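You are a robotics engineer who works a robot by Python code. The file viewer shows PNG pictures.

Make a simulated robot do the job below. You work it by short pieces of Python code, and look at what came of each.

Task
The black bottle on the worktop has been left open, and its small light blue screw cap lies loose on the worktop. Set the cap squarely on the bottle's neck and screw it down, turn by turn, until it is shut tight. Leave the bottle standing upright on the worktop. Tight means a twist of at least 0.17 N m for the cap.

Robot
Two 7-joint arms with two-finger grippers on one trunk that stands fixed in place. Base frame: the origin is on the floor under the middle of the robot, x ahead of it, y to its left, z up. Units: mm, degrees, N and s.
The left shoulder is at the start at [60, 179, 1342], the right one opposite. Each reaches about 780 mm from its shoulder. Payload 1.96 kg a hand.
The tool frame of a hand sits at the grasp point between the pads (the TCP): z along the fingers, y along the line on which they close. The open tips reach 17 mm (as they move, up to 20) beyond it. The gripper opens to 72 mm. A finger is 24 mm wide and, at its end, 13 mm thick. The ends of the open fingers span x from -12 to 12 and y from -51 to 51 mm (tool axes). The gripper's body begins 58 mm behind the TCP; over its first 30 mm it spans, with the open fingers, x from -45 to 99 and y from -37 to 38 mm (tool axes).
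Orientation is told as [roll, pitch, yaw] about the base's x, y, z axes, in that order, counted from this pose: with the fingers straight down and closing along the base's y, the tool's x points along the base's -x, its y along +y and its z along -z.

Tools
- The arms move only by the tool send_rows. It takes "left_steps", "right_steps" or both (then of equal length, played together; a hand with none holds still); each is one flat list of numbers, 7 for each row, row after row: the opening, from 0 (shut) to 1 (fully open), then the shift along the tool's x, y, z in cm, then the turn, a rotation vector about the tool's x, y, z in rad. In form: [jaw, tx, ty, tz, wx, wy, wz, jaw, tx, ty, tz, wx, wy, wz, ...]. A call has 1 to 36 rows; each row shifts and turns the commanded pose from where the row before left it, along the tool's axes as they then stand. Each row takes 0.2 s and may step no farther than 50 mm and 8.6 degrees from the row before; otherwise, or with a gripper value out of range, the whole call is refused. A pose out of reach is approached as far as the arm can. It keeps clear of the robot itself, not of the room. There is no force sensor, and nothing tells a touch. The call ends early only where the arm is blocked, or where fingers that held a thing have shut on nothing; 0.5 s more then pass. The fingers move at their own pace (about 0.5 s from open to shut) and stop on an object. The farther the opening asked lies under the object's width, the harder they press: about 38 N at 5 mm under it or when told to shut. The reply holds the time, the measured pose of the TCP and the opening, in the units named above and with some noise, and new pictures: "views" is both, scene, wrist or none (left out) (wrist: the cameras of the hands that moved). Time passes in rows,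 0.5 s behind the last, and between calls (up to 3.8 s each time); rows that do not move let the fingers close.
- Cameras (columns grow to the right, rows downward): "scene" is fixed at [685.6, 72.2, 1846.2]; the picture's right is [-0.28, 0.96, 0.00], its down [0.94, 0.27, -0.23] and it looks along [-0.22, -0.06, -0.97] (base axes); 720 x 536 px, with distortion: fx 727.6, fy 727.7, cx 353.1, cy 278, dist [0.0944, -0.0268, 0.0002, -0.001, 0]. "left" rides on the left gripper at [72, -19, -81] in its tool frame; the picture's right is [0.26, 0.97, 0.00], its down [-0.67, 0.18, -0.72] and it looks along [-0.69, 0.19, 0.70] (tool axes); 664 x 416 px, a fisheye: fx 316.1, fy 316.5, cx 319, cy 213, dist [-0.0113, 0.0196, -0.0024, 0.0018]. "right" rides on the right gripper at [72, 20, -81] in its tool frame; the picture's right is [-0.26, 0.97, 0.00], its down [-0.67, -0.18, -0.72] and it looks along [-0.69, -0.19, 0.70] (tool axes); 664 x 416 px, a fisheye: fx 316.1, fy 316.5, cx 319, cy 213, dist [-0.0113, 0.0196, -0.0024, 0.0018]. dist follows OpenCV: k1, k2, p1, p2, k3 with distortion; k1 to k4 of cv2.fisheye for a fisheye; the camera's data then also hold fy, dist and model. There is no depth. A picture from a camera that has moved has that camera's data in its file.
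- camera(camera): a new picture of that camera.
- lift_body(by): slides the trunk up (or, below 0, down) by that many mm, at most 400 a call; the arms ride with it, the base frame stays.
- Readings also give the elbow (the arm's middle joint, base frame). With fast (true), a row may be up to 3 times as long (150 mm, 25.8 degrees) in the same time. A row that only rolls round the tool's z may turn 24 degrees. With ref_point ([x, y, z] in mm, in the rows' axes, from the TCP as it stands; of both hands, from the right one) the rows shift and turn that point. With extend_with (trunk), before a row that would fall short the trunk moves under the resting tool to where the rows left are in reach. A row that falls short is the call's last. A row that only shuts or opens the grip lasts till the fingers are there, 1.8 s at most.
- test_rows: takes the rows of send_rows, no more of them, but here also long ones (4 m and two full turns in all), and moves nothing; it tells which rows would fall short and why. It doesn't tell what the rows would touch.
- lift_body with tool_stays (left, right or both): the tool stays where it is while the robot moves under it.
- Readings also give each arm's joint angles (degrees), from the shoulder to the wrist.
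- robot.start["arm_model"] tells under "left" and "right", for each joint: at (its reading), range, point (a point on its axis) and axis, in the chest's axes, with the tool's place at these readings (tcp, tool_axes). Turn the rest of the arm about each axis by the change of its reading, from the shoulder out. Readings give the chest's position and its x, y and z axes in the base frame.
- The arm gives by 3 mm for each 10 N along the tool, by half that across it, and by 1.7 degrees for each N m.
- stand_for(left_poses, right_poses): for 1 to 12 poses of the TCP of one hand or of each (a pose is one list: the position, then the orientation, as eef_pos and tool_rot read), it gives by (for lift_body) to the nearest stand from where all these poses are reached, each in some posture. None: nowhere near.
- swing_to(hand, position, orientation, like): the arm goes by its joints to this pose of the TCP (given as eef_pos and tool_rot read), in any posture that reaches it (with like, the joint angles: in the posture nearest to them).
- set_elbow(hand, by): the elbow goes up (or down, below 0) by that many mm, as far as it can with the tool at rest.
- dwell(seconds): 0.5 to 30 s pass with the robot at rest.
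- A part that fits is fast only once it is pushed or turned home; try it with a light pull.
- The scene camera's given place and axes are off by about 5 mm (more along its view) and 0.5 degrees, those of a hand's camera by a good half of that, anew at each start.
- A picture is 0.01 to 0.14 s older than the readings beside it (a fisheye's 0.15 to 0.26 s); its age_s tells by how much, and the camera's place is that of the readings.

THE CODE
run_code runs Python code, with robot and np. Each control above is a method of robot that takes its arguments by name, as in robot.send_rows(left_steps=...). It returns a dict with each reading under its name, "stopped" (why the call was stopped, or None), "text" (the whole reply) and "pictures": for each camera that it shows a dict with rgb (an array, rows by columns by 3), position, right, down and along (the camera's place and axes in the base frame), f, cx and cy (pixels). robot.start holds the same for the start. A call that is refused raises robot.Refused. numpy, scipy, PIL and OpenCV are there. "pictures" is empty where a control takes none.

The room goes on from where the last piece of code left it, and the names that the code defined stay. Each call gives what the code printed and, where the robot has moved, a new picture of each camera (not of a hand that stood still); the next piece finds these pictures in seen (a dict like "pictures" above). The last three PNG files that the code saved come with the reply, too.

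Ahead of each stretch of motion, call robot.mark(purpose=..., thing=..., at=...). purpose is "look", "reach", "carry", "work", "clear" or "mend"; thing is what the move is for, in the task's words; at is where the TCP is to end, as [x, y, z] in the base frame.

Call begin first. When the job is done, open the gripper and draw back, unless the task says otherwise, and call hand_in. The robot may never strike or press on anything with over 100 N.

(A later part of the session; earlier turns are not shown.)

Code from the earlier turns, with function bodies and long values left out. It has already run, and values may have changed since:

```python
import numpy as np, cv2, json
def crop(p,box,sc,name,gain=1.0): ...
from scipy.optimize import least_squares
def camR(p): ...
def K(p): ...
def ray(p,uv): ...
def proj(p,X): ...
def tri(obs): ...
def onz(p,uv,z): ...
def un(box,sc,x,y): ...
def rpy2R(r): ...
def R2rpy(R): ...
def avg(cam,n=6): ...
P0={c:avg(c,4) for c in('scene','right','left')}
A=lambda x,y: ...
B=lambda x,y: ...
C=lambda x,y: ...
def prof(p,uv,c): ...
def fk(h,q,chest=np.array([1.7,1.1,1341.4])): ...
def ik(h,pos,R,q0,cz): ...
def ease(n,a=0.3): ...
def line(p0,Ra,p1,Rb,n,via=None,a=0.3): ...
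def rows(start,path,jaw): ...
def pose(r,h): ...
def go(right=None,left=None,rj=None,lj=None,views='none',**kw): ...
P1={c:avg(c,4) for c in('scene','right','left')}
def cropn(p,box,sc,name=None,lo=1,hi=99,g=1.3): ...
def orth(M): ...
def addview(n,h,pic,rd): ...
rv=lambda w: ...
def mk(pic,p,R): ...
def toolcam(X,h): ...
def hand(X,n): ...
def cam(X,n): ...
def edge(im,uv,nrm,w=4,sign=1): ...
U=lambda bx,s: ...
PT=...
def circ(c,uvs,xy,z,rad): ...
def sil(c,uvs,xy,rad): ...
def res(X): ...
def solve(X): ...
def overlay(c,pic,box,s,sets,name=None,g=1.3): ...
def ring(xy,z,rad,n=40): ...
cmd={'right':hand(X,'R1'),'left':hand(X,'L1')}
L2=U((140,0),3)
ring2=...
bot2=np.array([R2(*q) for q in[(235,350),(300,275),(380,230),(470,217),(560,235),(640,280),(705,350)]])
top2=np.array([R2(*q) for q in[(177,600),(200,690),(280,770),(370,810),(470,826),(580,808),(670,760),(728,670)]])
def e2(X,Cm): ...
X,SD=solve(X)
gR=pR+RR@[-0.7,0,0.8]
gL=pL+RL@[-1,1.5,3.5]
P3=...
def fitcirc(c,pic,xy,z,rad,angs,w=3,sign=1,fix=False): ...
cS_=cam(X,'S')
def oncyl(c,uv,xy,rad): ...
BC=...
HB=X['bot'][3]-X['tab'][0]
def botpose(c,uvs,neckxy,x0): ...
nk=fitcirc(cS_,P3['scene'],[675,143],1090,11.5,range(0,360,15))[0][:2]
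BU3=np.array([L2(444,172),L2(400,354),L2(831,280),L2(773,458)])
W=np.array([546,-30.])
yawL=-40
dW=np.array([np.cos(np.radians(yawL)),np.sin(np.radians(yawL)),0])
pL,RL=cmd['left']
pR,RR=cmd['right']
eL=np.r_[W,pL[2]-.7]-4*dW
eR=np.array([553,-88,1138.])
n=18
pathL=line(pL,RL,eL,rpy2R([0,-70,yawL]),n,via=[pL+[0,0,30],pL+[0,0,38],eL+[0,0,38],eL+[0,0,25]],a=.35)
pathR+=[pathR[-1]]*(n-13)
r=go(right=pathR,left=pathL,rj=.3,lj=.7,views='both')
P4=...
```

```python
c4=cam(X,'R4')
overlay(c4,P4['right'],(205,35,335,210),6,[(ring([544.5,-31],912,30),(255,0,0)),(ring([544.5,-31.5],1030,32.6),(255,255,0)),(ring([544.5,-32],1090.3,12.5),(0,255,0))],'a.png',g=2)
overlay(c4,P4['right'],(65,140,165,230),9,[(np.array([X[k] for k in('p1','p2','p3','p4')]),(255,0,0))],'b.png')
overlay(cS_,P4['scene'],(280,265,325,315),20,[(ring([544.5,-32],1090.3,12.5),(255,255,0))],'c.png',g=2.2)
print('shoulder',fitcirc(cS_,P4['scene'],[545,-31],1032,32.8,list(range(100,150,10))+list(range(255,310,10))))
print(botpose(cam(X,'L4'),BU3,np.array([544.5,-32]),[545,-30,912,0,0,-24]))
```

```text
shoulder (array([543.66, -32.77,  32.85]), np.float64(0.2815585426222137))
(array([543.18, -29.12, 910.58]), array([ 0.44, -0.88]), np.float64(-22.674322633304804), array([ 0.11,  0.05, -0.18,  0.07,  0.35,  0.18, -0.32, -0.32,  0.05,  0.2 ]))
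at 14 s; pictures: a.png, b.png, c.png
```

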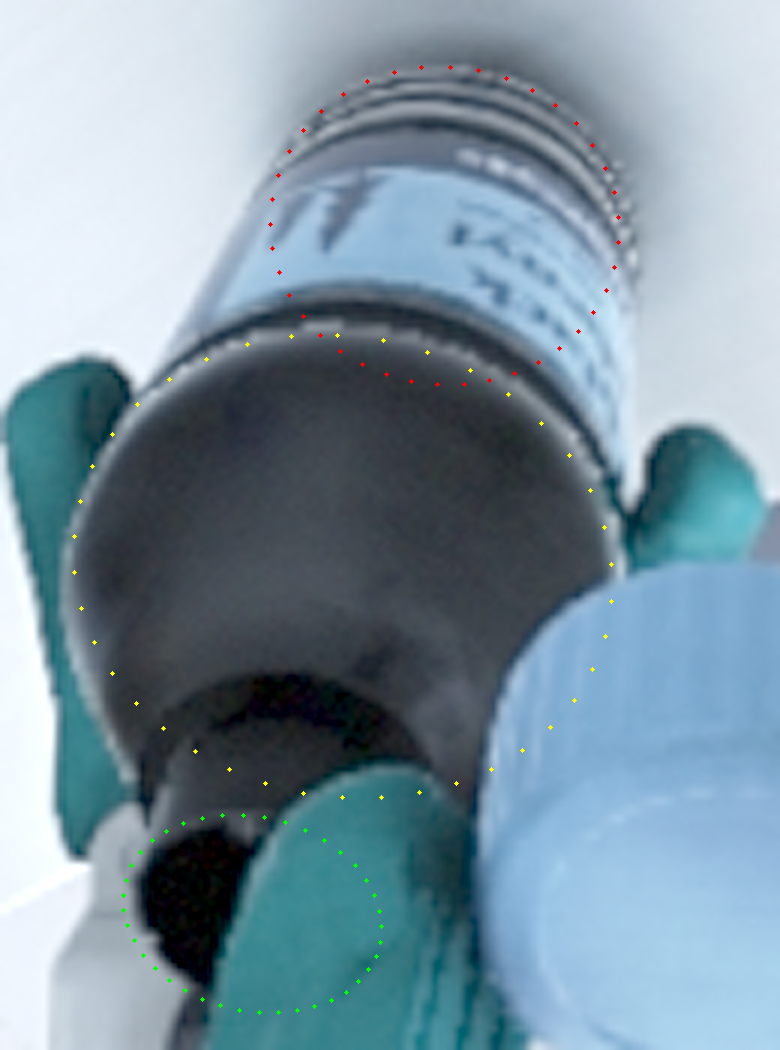

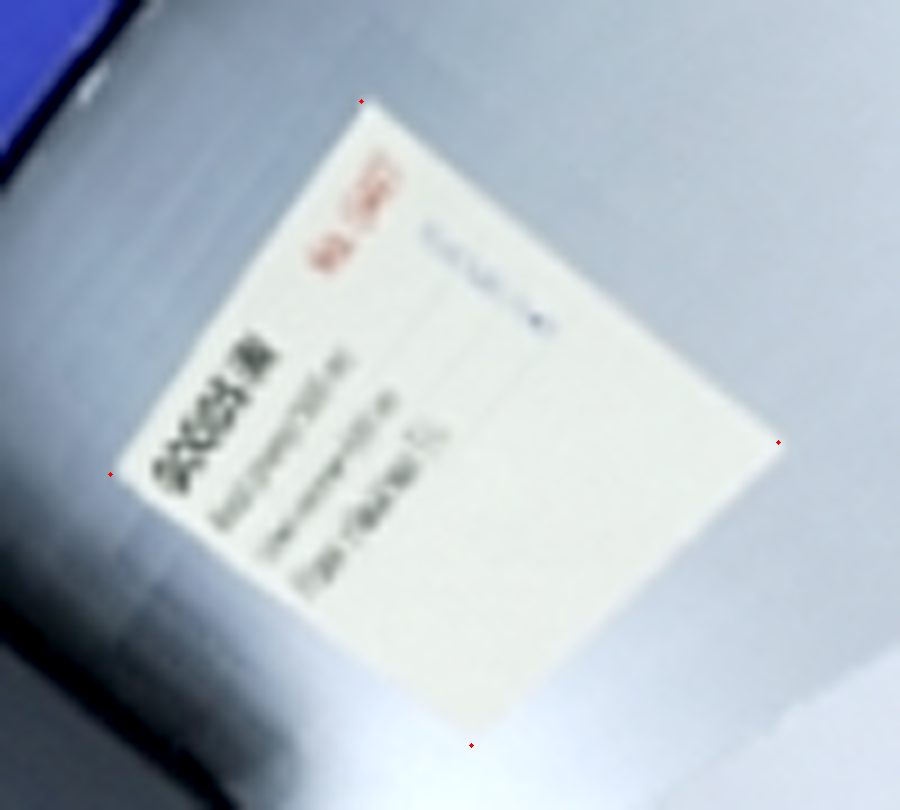

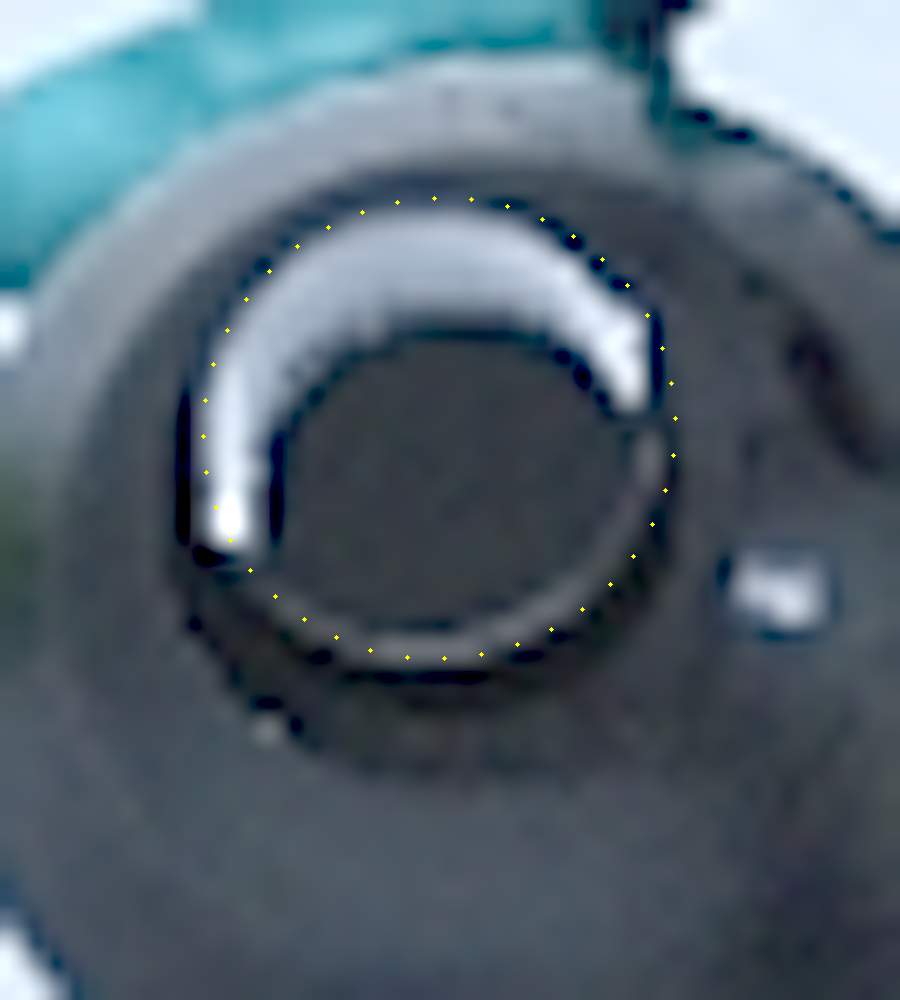

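```python
R4=U((200,90),4)
rg4=np.array([R4(*q) for q in[(378,390),(395,350),(440,320),(490,310),(540,316),(590,340),(620,378),(626,415),(605,460),(560,485),(505,493),(450,481),(405,452)]])
bt4=np.array([R4(*q) for q in[(360,222),(400,184),(450,160),(500,154),(550,161),(600,187),(635,228)]])
tp4=np.array([R4(*q) for q in[(380,468),(420,494),(460,506),(510,511),(560,504),(610,481),(645,445),(660,410)]])
def capfit(rg,bt,tp):
    c=toolcam(X,'right');_,_,ch,cr,cr2=X['cap']
    def f(v):
        R=rv([v[3],v[4],0]);q=mk(c,R.T@(c['position']-v[:3]),R.T@camR(c))
        return np.r_[circ(q,rg,np.zeros(2),-ch,cr2),circ(q,bt,np.zeros(2),0,cr),circ(q,tp,np.zeros(2),-ch+.7,cr)]
    s=least_squares(f,[0,0,22,0,0]);s2=least_squares(lambda v:f([*v,0,0]),[0,0,22])
    return s.x,np.sqrt(np.diag(np.linalg.inv(s.jac.T@s.jac)))*np.std(s.fun),s2.x,np.std(s2.fun)
print(capfit(rg4,bt4,tp4));print(capfit(ring2,bot2,top2))
N=np.array([544.6,-32.2,1090.])
pR,RR=cmd['right']
for yw in(185,190,195):
    print(yw,ik('right',N+[0,0,30],rpy2R([0,0,yw]),np.array(r['right_joint angles']),1340)[:2])
```

```text
(array([ 1.02,  0.05, 22.53, -1.62,  1.43]), array([0.4 , 0.22, 0.4 , 0.82, 0.62]), array([ 0.42, -0.35, 22.94]), np.float64(0.4176021491917392))
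(array([ -1.09, -17.21,  23.01,   0.18,  -0.54]), array([0.17, 0.11, 0.16, 0.35, 0.36]), array([ -0.93, -17.15,  22.91]), np.float64(0.15433843215254306))
185 (array([  -6.63,   54.73,   15.73,   74.39,  -16.04,   53.09, -159.32]), np.float64(0.00041664037298246357))
190 (array([  -6.01,   54.87,   16.71,   74.39,  -17.04,   53.22, -163.77]), np.float64(0.0005298726888362598))
195 (array([  -5.41,   55.03,   17.67,   74.39,  -18.03,   53.36, -168.23]), np.float64(0.0006536684461616434))
at 14 s; pictures: none, as the robot has not moved
```

```python
CT=np.array([0.5,-0.3,22.8])
cmd['right']=(hand(X,'R4')[0],cmd['right'][1])
Rh=rpy2R([0,0,189]);hv=N+[0,0,18]-Rh@CT
robot.mark(purpose='carry',thing='light blue screw cap',at=list(map(float,N+[0,0,14])))
r=go(right=line(*cmd['right'],hv,Rh,7,via=[hv+[1,-8,10]],a=.4),rj=.3,views='both')
if r:
    P5={c:avg(c,3) for c in('scene','right','left')}
    addview('R5','right',P5['right'],r)
    overlay(cam(X,'R5'),P5['right'],(260,40,410,190),7,[(ring(N,1090,12.5),(0,255,0)),(ring(N,1032,32.8),(255,255,0))],'a.png',g=2)
    cropn(P5['right'],(285,85,375,160),12,'b.png',g=2.2,hi=80)
```

```text
time: 15.8
left_eef_pos: [539.2, -27.6, 999.9]
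left_tool_rot: [0.6, -70.0, -40.6]
left_finger_gap: 69.5
left_joint angles: [30.9, 97.8, 46.7, 94.4, -43.6, -34.9, -44.1]
left_elbow: [302.3, 294.7, 1282.0]
right_eef_pos: [543.8, -31.6, 1130.5]
right_tool_rot: [0.2, -0.2, -171.0]
right_finger_gap: 30.4
right_joint angles: [-5.9, 52.8, 17.2, 75.9, -17.2, 53.9, -162.2]
right_elbow: [293.9, -141.9, 1477.1]
right joints allow a turn about the tool's z of: [350.0, -10.0]
trunk travel left (down, up): [-887.0, 103.0]
chest position: [2.8, 0.2, 1340.0]
chest axes: [[1.0, 0.0, -0.0027], [0.0, 1.0, -0.0004], [0.0027, 0.0004, 1.0]]
cmd {'right': (array([ 544.15,  -32.57, 1130.8 ]), array([   0.,    0., -171.])), 'left': (array([ 542.94,  -27.43, 1002.04]), array([ -0., -70., -40.]))}
R5 read [ 543.8  -31.6 1130.5] [   0.2   -0.2 -171. ] cam [ 542.15  -31.94 1130.23] [   0.28   -0.1  -171.05]
at 16 s; pictures: scene, right, a.png, b.png
```

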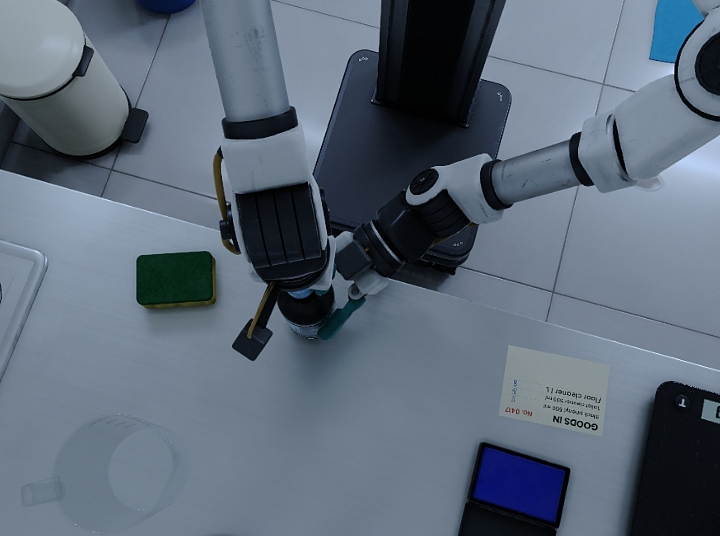

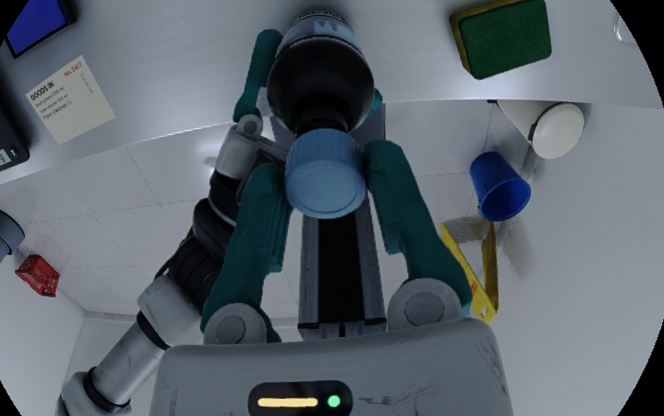

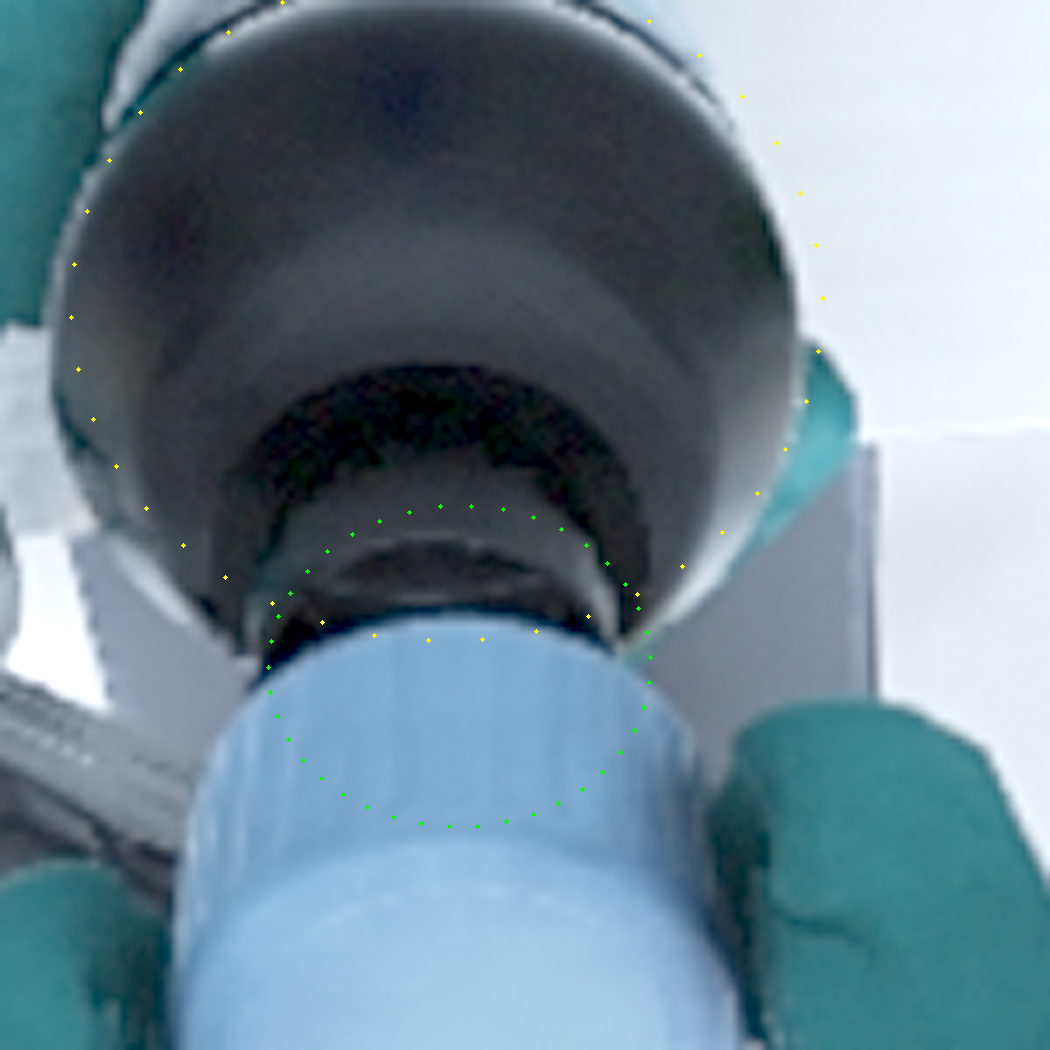

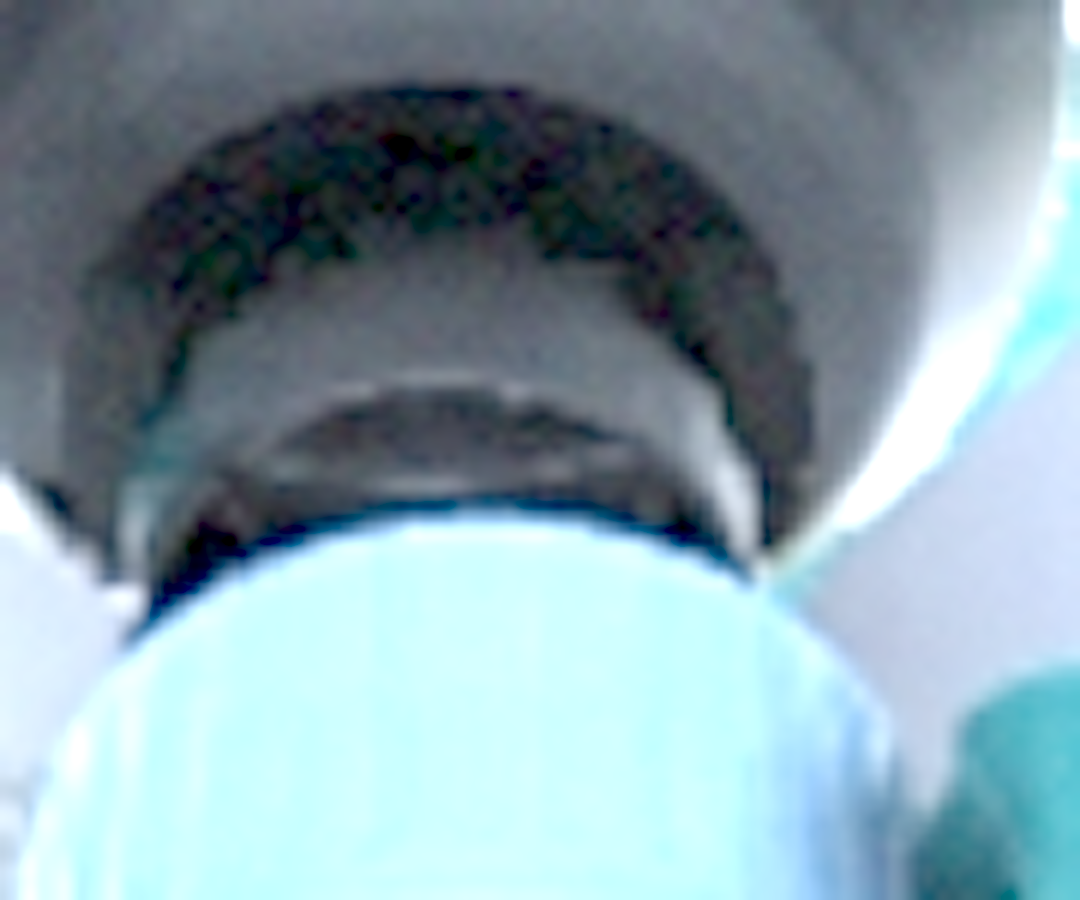

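```python
p,R=hand(X,'R5');cb=p+R@CT;print(cb)
overlay(cS_,P5['scene'],(280,270,325,315),20,[(ring(cb,cb[2],15.6),(255,0,0))],'a.png',g=1.5)
overlay(cam(X,'R5'),P5['right'],(20,45,125,150),9,[(np.array([X[k] for k in('p1','p2','p3','p4')]),(255,0,0))],'b.png')
overlay(cam(X,'L1'),P1['left'],(250,215,320,280),14,[(ring(X['bot'],1090.3,12.5),(255,0,0)),(ring(X['bot'],1070,15.5),(0,255,0))],'c.png',g=2)
Z=U((285,85),12)
mouth5=np.array([Z(*q) for q in[(160,560),(190,500),(270,440),(350,400),(440,385),(530,398),(630,440),(700,500),(735,555)]])
col5=np.array([Z(*q) for q in[(62,420),(85,290),(160,190),(280,115),(430,85),(580,105),(700,180),(785,290),(815,420)]])
for z in(1087,1090):
    s=least_squares(lambda v:circ(cam(X,'R5'),mouth5,v[:2],z,v[2]),[544,-32,11]);print(z,s.x,np.std(s.fun))
for z in(1067,1070):
    s=least_squares(lambda v:circ(cam(X,'R5'),col5,v[:2],z,v[2]),[544,-32,15]);print(z,s.x,np.std(s.fun))
```

```text
[ 543.38  -31.5  1107.56]
1087 [541.07 -30.27  12.01] 0.09092537156782379
1090 [543.   -30.44  11.73] 0.08876678089915632
1067 [540.32 -29.95  16.46] 0.08564450369105847
1070 [541.99 -30.1   16.12] 0.08388910594927328
at 16 s; pictures: a.png, b.png, c.png
```

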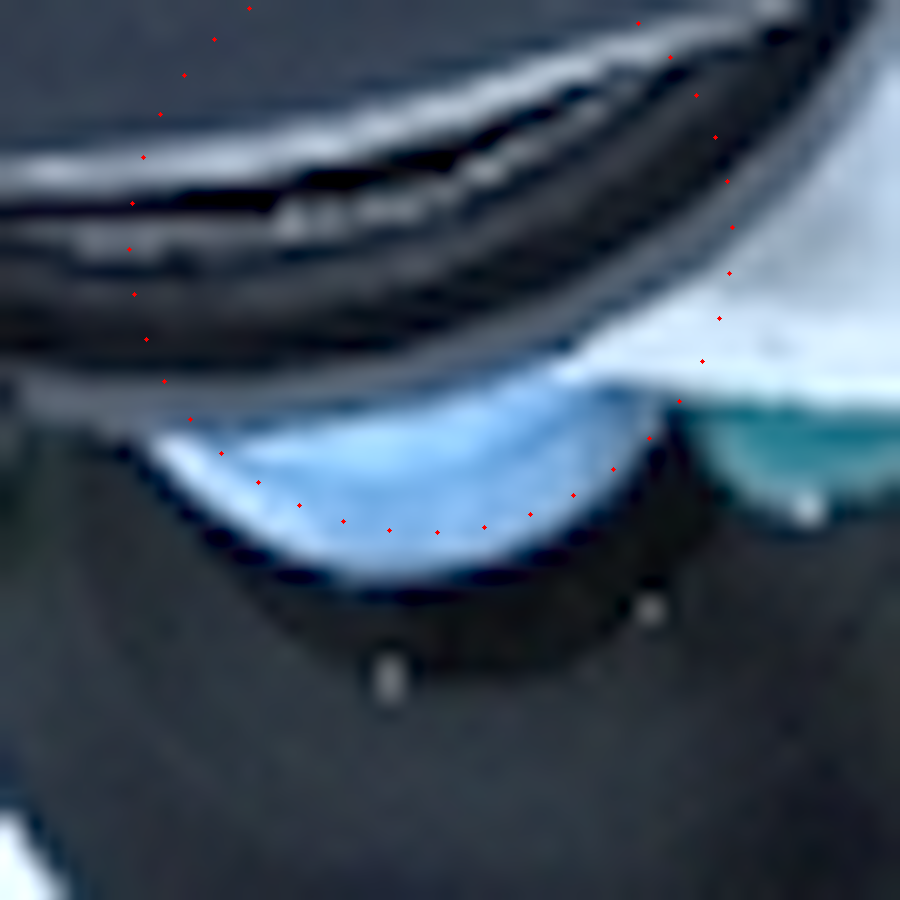

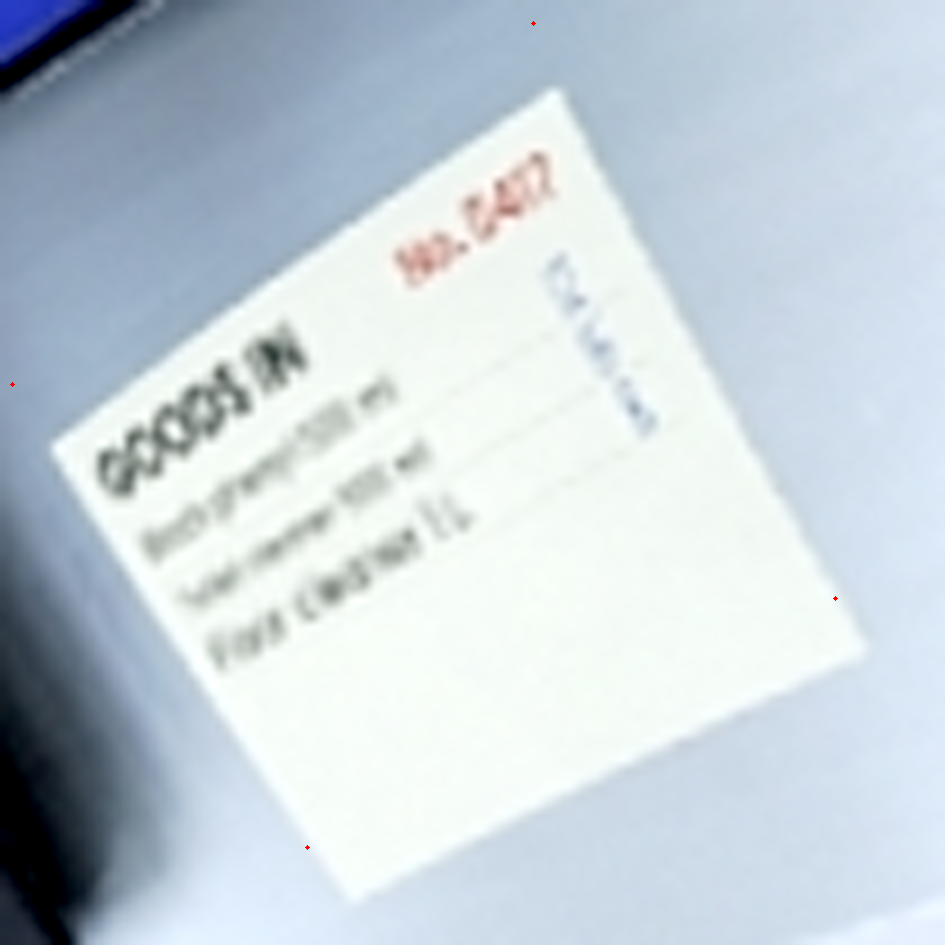

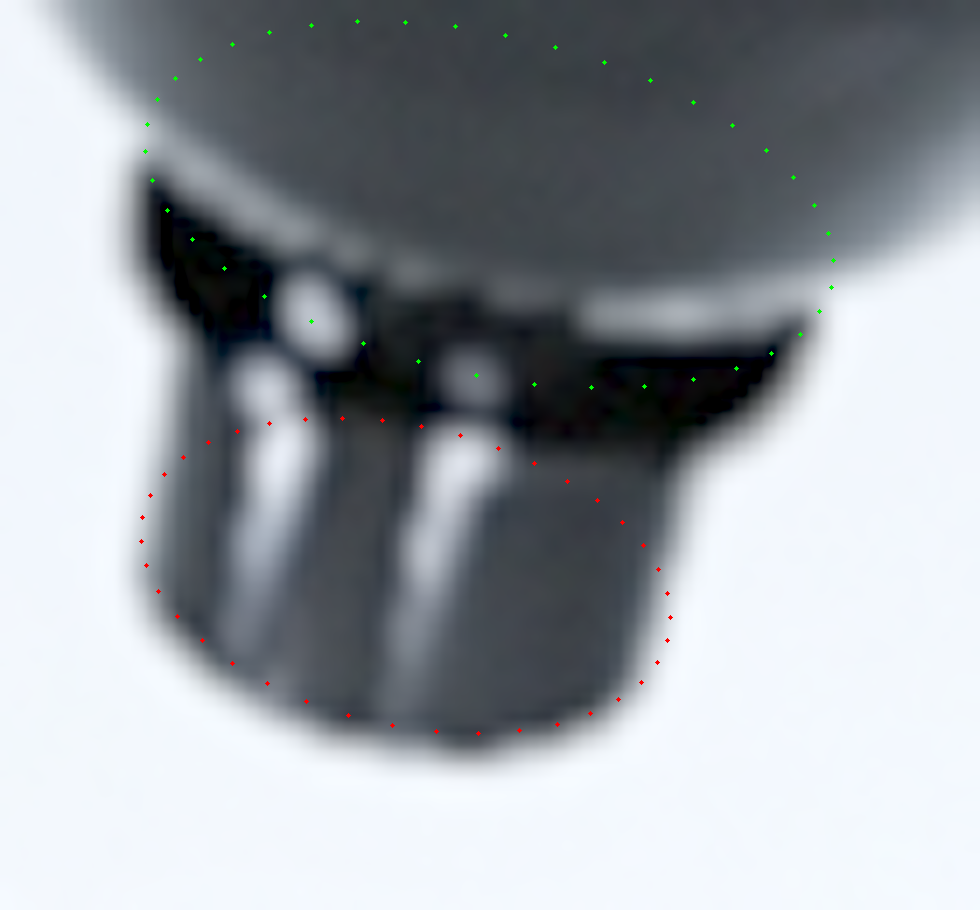

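```python
P6={c:avg(c,4) for c in('scene','right')}
print(P6['right']['position'],P5['right']['position'],seen['right']['position'],P6['right']['age_s'])
print(np.abs(P6['right']['rgb']-P5['right']['rgb']).mean(),np.abs(seen['right']['rgb']-P5['right']['rgb']).mean())
addview('R6','right',P6['right'],r)
overlay(cS_,P6['scene'],(280,270,325,315),20,[(ring(cb,cb[2],15.6),(255,0,0))],'a.png',g=1.5)
overlay(cam(X,'R6'),P6['right'],(20,45,125,150),9,[(np.array([X[k] for k in('p1','p2','p3','p4')]),(255,0,0))],'b.png')
cropn(P6['right'],(285,85,375,160),12,'c.png',g=2.2,hi=80);
```

```text
[ 616.4  -39.7 1211.2] [ 616.4  -39.7 1211.2] [ 616.4  -39.7 1211.2] 0.25
0.5539371025769747 2.335149089949542
R6 read [ 543.8  -31.6 1130.5] [   0.2   -0.2 -171. ] cam [ 542.15  -31.94 1130.23] [   0.28   -0.1  -171.05]
at 16 s; pictures: a.png, b.png, c.png
```

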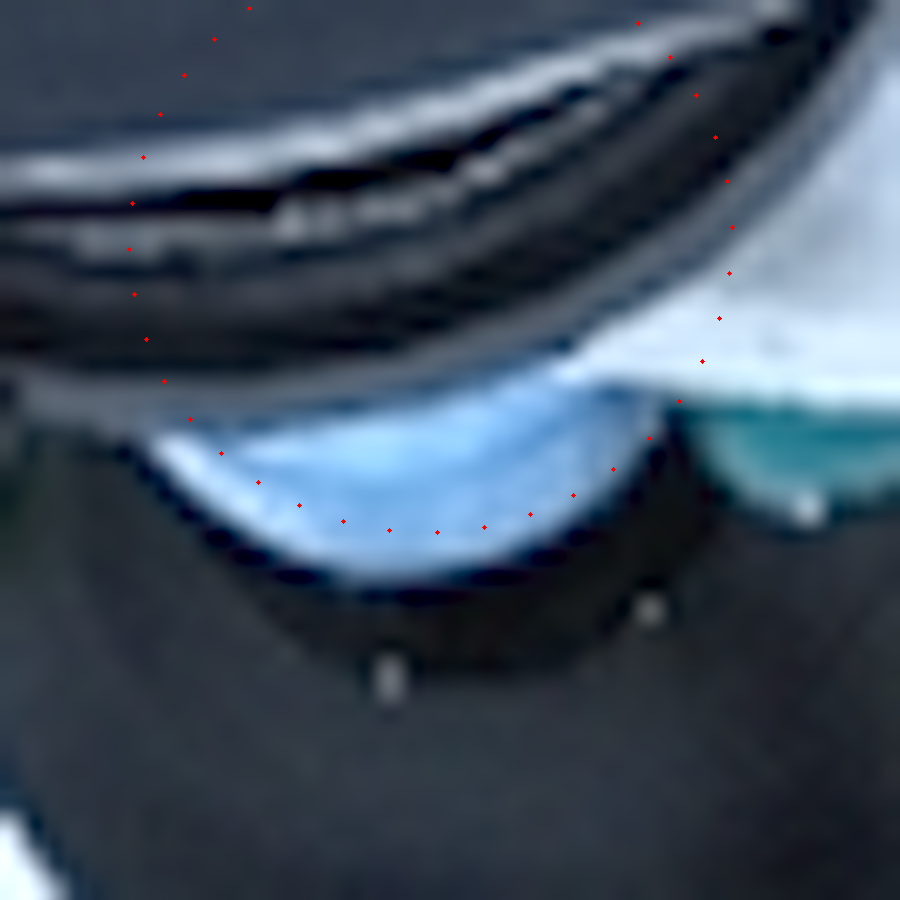

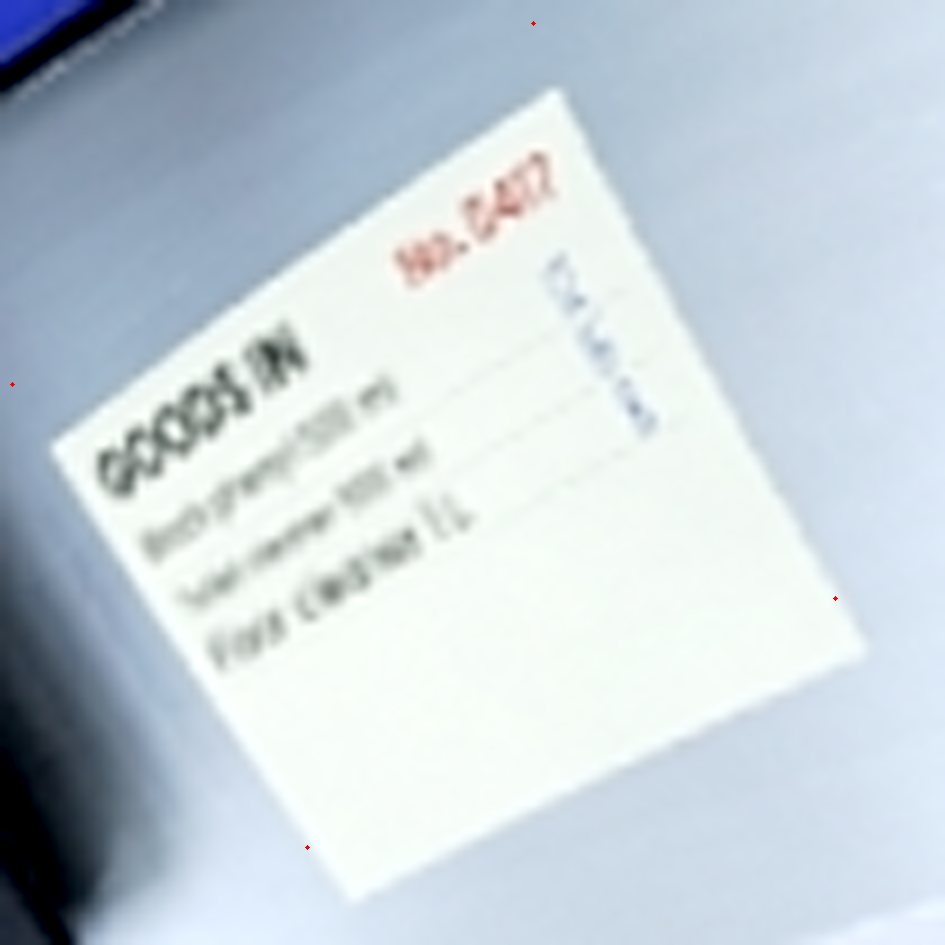

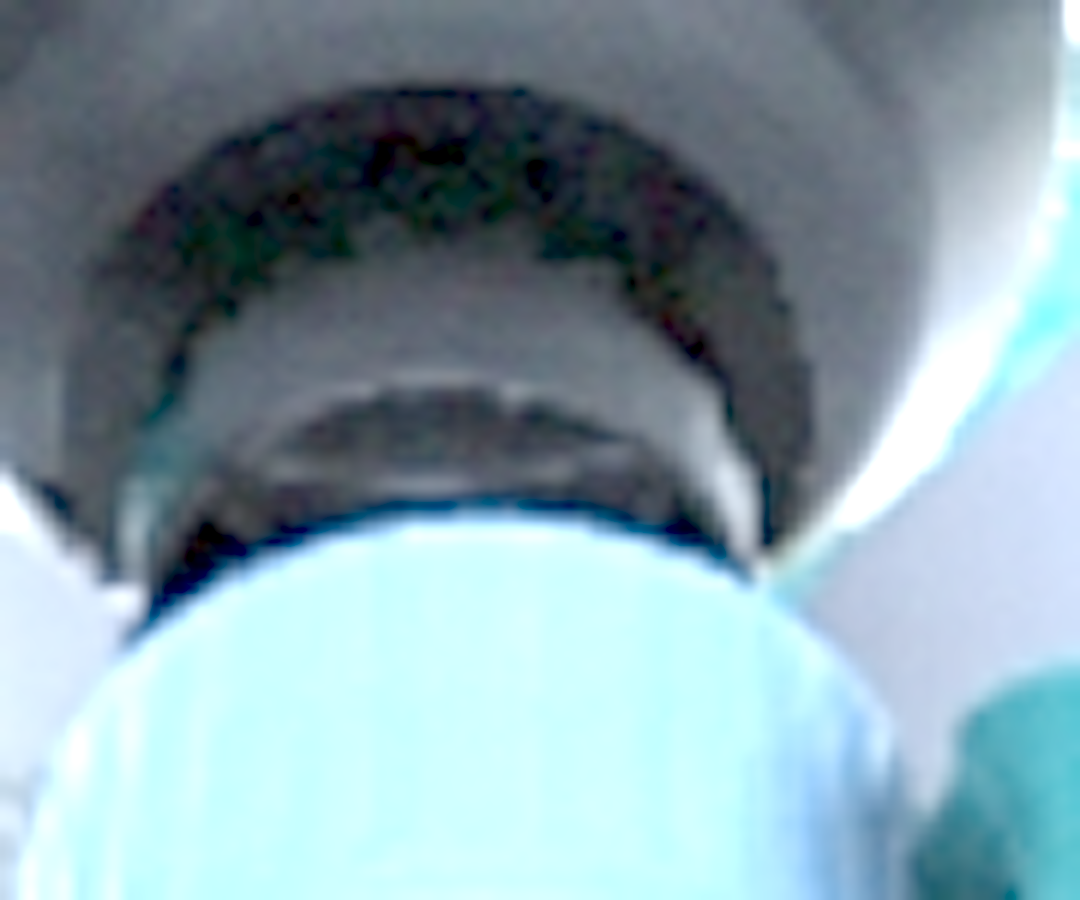

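```python
r=robot.dwell(seconds=0.5);print(r['text'])
P6={c:avg(c,4) for c in('scene','right')}
addview('R6','right',P6['right'],r)
p,R=hand(X,'R6');cb=p+R@CT;print(cb)
overlay(cS_,P6['scene'],(280,270,325,315),20,[(ring(cb,cb[2],15.6),(255,0,0))],'a.png',g=1.5)
overlay(cam(X,'R6'),P6['right'],(15,40,120,145),9,[(np.array([X[k] for k in('p1','p2','p3','p4')]),(255,0,0))],'b.png')
cropn(P6['right'],(285,85,375,160),12,'c.png',g=2.2,hi=80);
```

```text
time: 16.3
left_eef_pos: [539.2, -27.6, 999.9]
left_tool_rot: [0.5, -70.0, -40.6]
left_finger_gap: 69.5
left_joint angles: [30.9, 97.8, 46.7, 94.4, -43.6, -34.9, -44.1]
left_elbow: [302.3, 294.7, 1282.0]
right_eef_pos: [543.7, -31.9, 1130.5]
right_tool_rot: [0.2, -0.2, -171.1]
right_finger_gap: 30.4
right_joint angles: [-5.8, 52.8, 17.2, 75.9, -17.2, 53.9, -162.1]
right_elbow: [293.9, -141.9, 1477.1]
trunk travel left (down, up): [-887.0, 103.0]
chest position: [2.7, 0.2, 1340.0]
chest axes: [[1.0, 0.0, -0.0026], [0.0, 1.0, -0.0004], [0.0026, 0.0004, 1.0]]
R6 read [ 543.7  -31.9 1130.5] [   0.2   -0.2 -171.1] cam [ 542.14  -32.33 1130.25] [   0.27   -0.11 -171.14]
[ 543.32  -31.84 1107.57]
at 16 s; pictures: scene, a.png, b.png, c.png
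```

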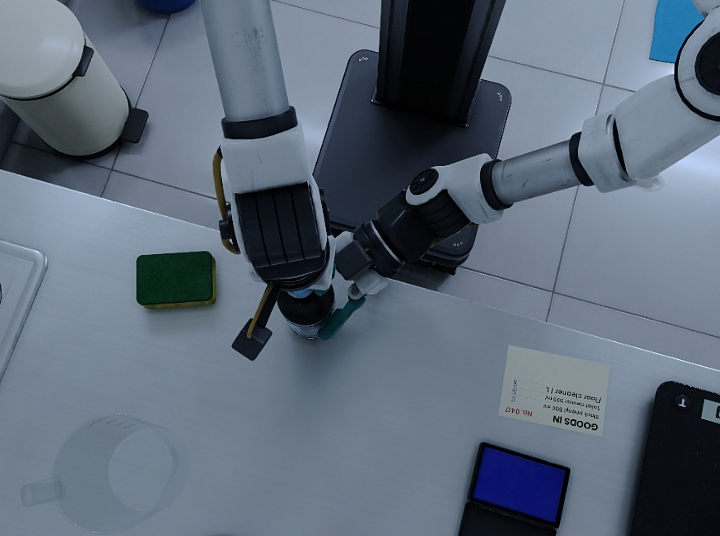

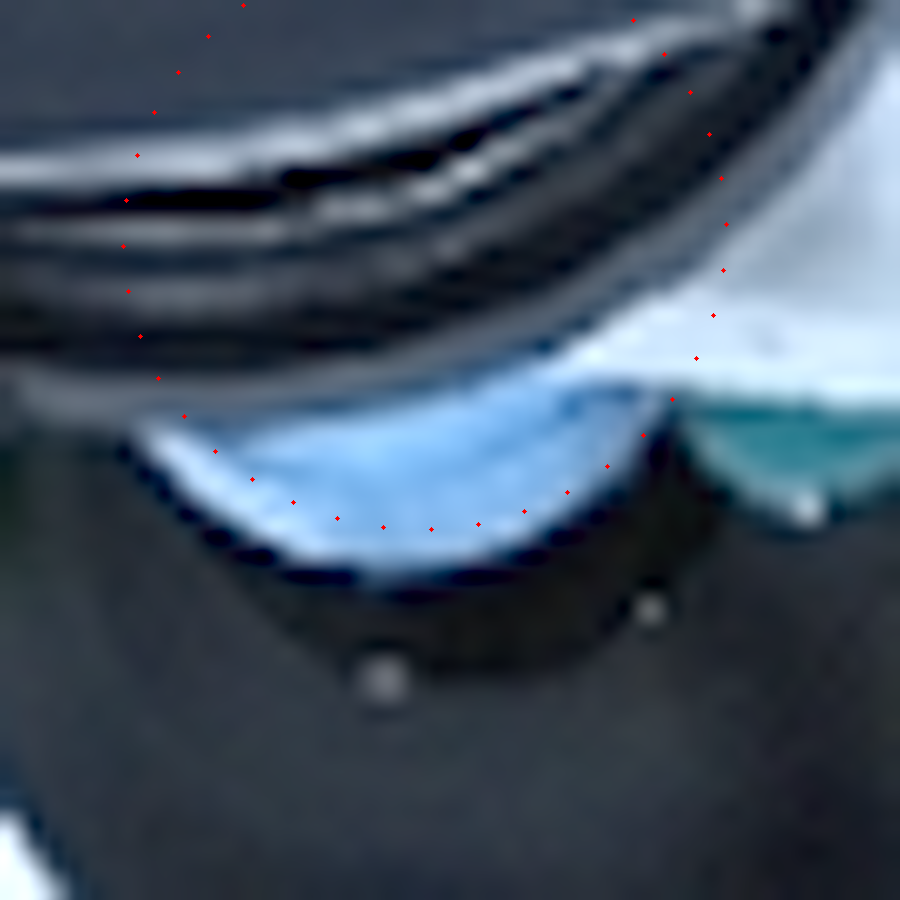

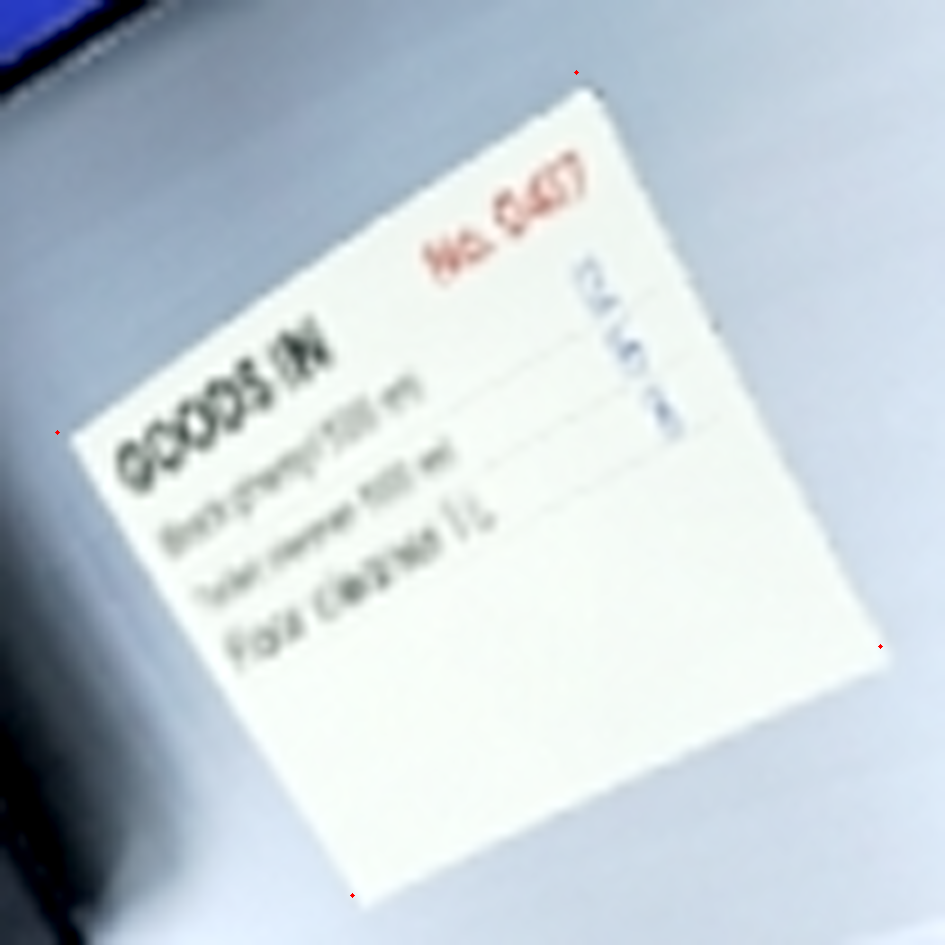

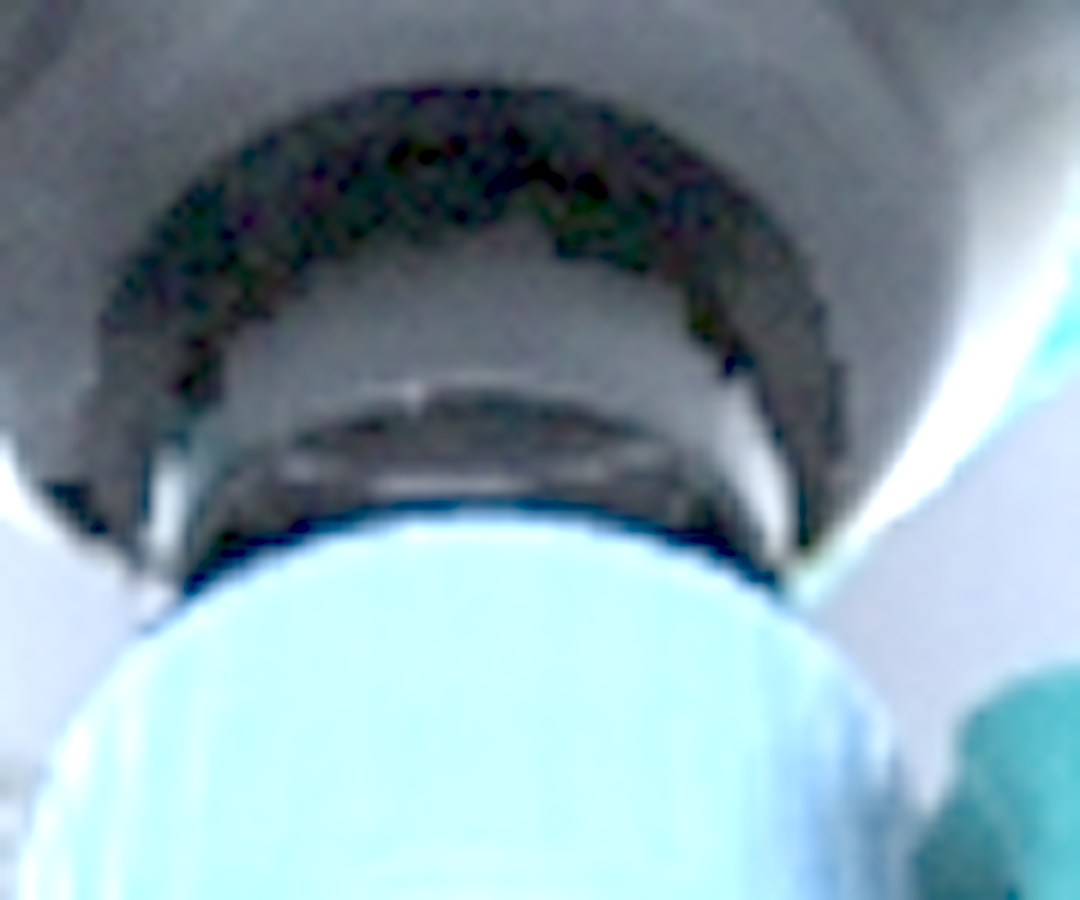

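```python
cmd['right']=(np.array([543.7,-31.9,1130.5]),cmd['right'][1])
pR,RR=cmd['right'];e=pR+[-.8,.2,-30.5]
path=line(pR,RR,e,RR,7,via=[e+[0,0,10]],a=.4);path+=[path[-1]]
r=go(right=path,rj=.3,views='both')
P7={c:avg(c,3) for c in('scene','right','left')}
addview('R7','right',P7['right'],r)
def capview(pic,name): overlay(toolcam(X,'right'),pic,(250,70,410,230),6,[(ring(CT,22.8,15.6),(255,0,0)),(ring(CT,4.2,11.5),(255,255,0))],name,g=2)
capview(P7['right'],'a.png')
```

```text
time: 18.0
left_eef_pos: [539.4, -27.7, 999.8]
left_tool_rot: [0.2, -69.9, -40.3]
left_finger_gap: 69.4
left_joint angles: [30.9, 97.8, 46.7, 94.3, -43.5, -34.8, -44.0]
left_elbow: [300.5, 291.9, 1282.0]
right_eef_pos: [543.3, -31.6, 1101.3]
right_tool_rot: [0.0, -0.2, -171.1]
right_finger_gap: 30.4
right_joint angles: [-6.1, 56.5, 16.7, 75.2, -18.0, 50.9, -161.8]
right_elbow: [300.6, -145.8, 1463.5]
right joints allow a turn about the tool's z of: [360.0, -20.0]
trunk travel left (down, up): [-887.0, 103.0]
chest position: [2.7, 0.2, 1340.1]
chest axes: [[1.0, 0.0, -0.0026], [0.0, 1.0, -0.0004], [0.0026, 0.0004, 1.0]]
cmd {'right': (array([ 542.9,  -31.7, 1100. ]), array([   0.,    0., -171.])), 'left': (array([ 542.94,  -27.43, 1002.04]), array([ -0., -70., -40.]))}
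R7 read [ 543.3  -31.6 1101.3] [  -0.    -0.2 -171.1] cam [ 541.8   -32.17 1100.62] [   0.     -0.17 -171.13]
at 18 s; pictures: scene, right, a.png
```

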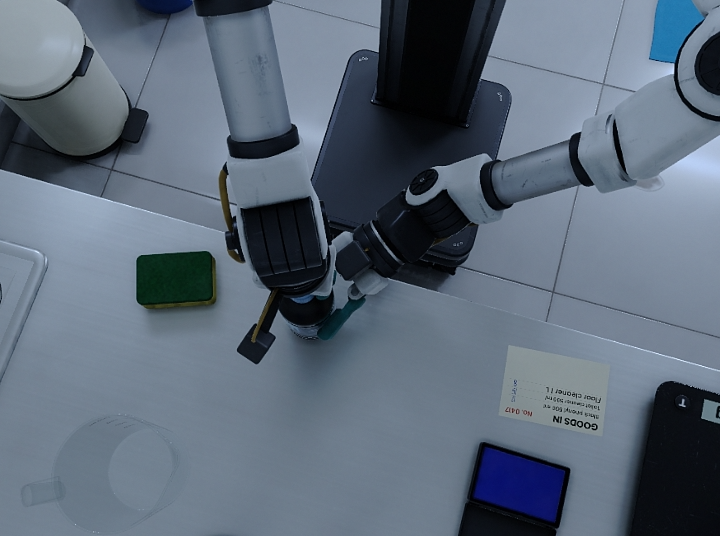

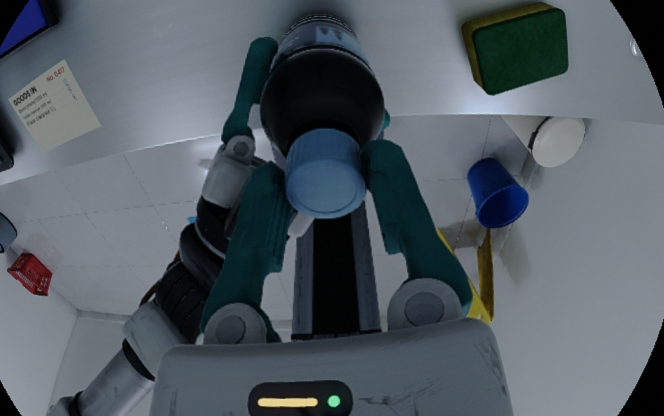

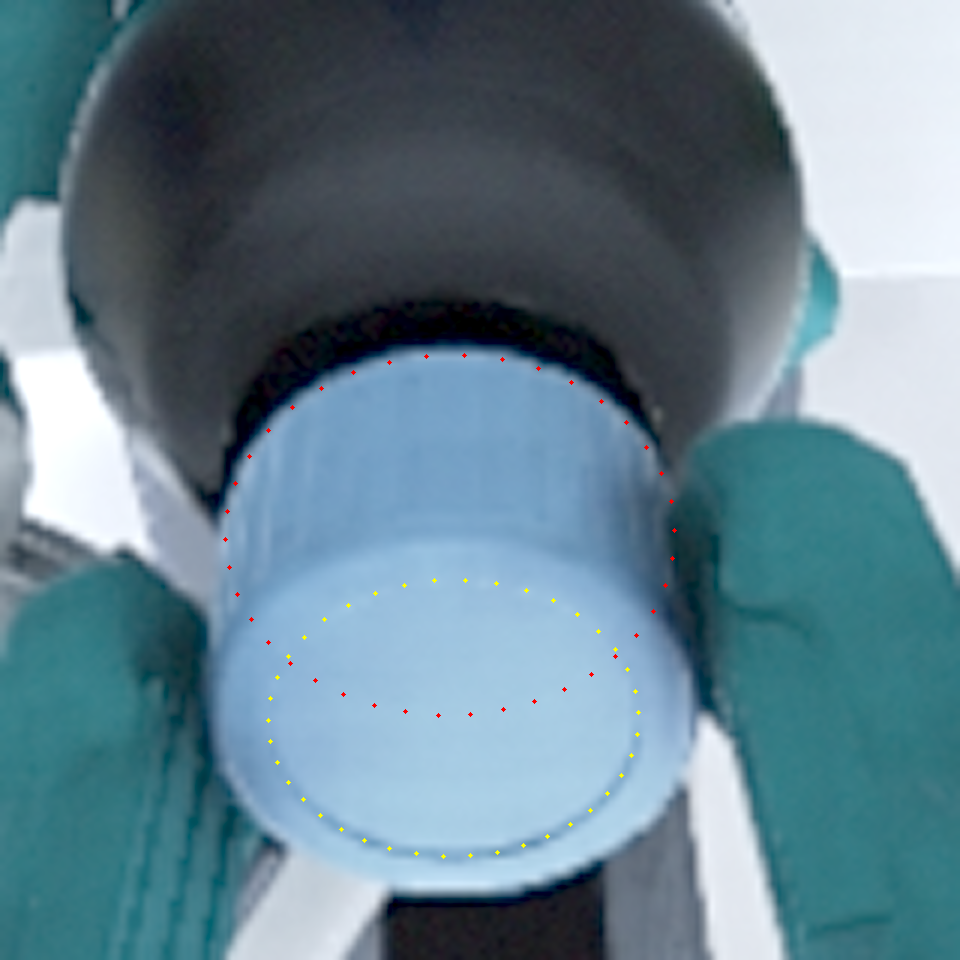

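```python
def twist(deg,n,dz,a=.25):
    p,R=cmd['right']
    return [(p+[0,0,-dz*s],R@rv([0,0,deg*s])) for s in ease(n,a)]
path=twist(180,12,2.0);path+=[path[-1]]
try: print(robot.test_rows(right_steps=rows(cmd['right'],path,.38))['text'])
except Exception as ex: print('T',ex)
robot.mark(purpose='work',thing='light blue screw cap',at=list(map(float,path[-1][0])))
try:
    r=go(right=path,rj=.38,views='both')
    P8={c:avg(c,3) for c in('scene','right','left')}
    addview('R8','right',P8['right'],r);capview(P8['right'],'a.png')
    cropn(P8['left'],(140,0,520,360),2,'b.png')
except robot.Refused as ex: print('REF',ex)
```

```text
every row is in reach
time: 21.1
left_eef_pos: [538.9, -27.5, 1000.2]
left_tool_rot: [2.1, -69.9, -42.4]
left_finger_gap: 69.4
left_joint angles: [30.6, 97.6, 46.5, 94.5, -43.2, -35.2, -44.7]
left_elbow: [300.5, 291.7, 1282.7]
right_eef_pos: [545.1, -32.9, 1100.3]
right_tool_rot: [0.1, -0.2, 8.7]
right_finger_gap: 30.4
right_joint angles: [-30.2, 57.4, -20.8, 75.2, 22.7, 51.1, -4.6]
right_elbow: [278.1, -64.5, 1461.0]
right joints allow a turn about the tool's z of: [180.0, -200.0]
trunk travel left (down, up): [-887.0, 103.0]
chest position: [2.8, 0.1, 1340.5]
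chest axes: [[1.0, 0.0, -0.0023], [0.0, 1.0, -0.0006], [0.0023, 0.0006, 1.0]]
cmd {'right': (array([ 542.9,  -31.7, 1098. ]), array([0., 0., 9.])), 'left': (array([ 542.94,  -27.43, 1002.04]), array([ -0., -70., -40.]))}
R8 read [ 545.1  -32.9 1100.3] [ 0.1 -0.2  8.7] cam [ 544.12  -32.54 1099.06] [ 0.05 -0.22  8.64]
at 21 s; pictures: scene, right, a.png, b.png
```

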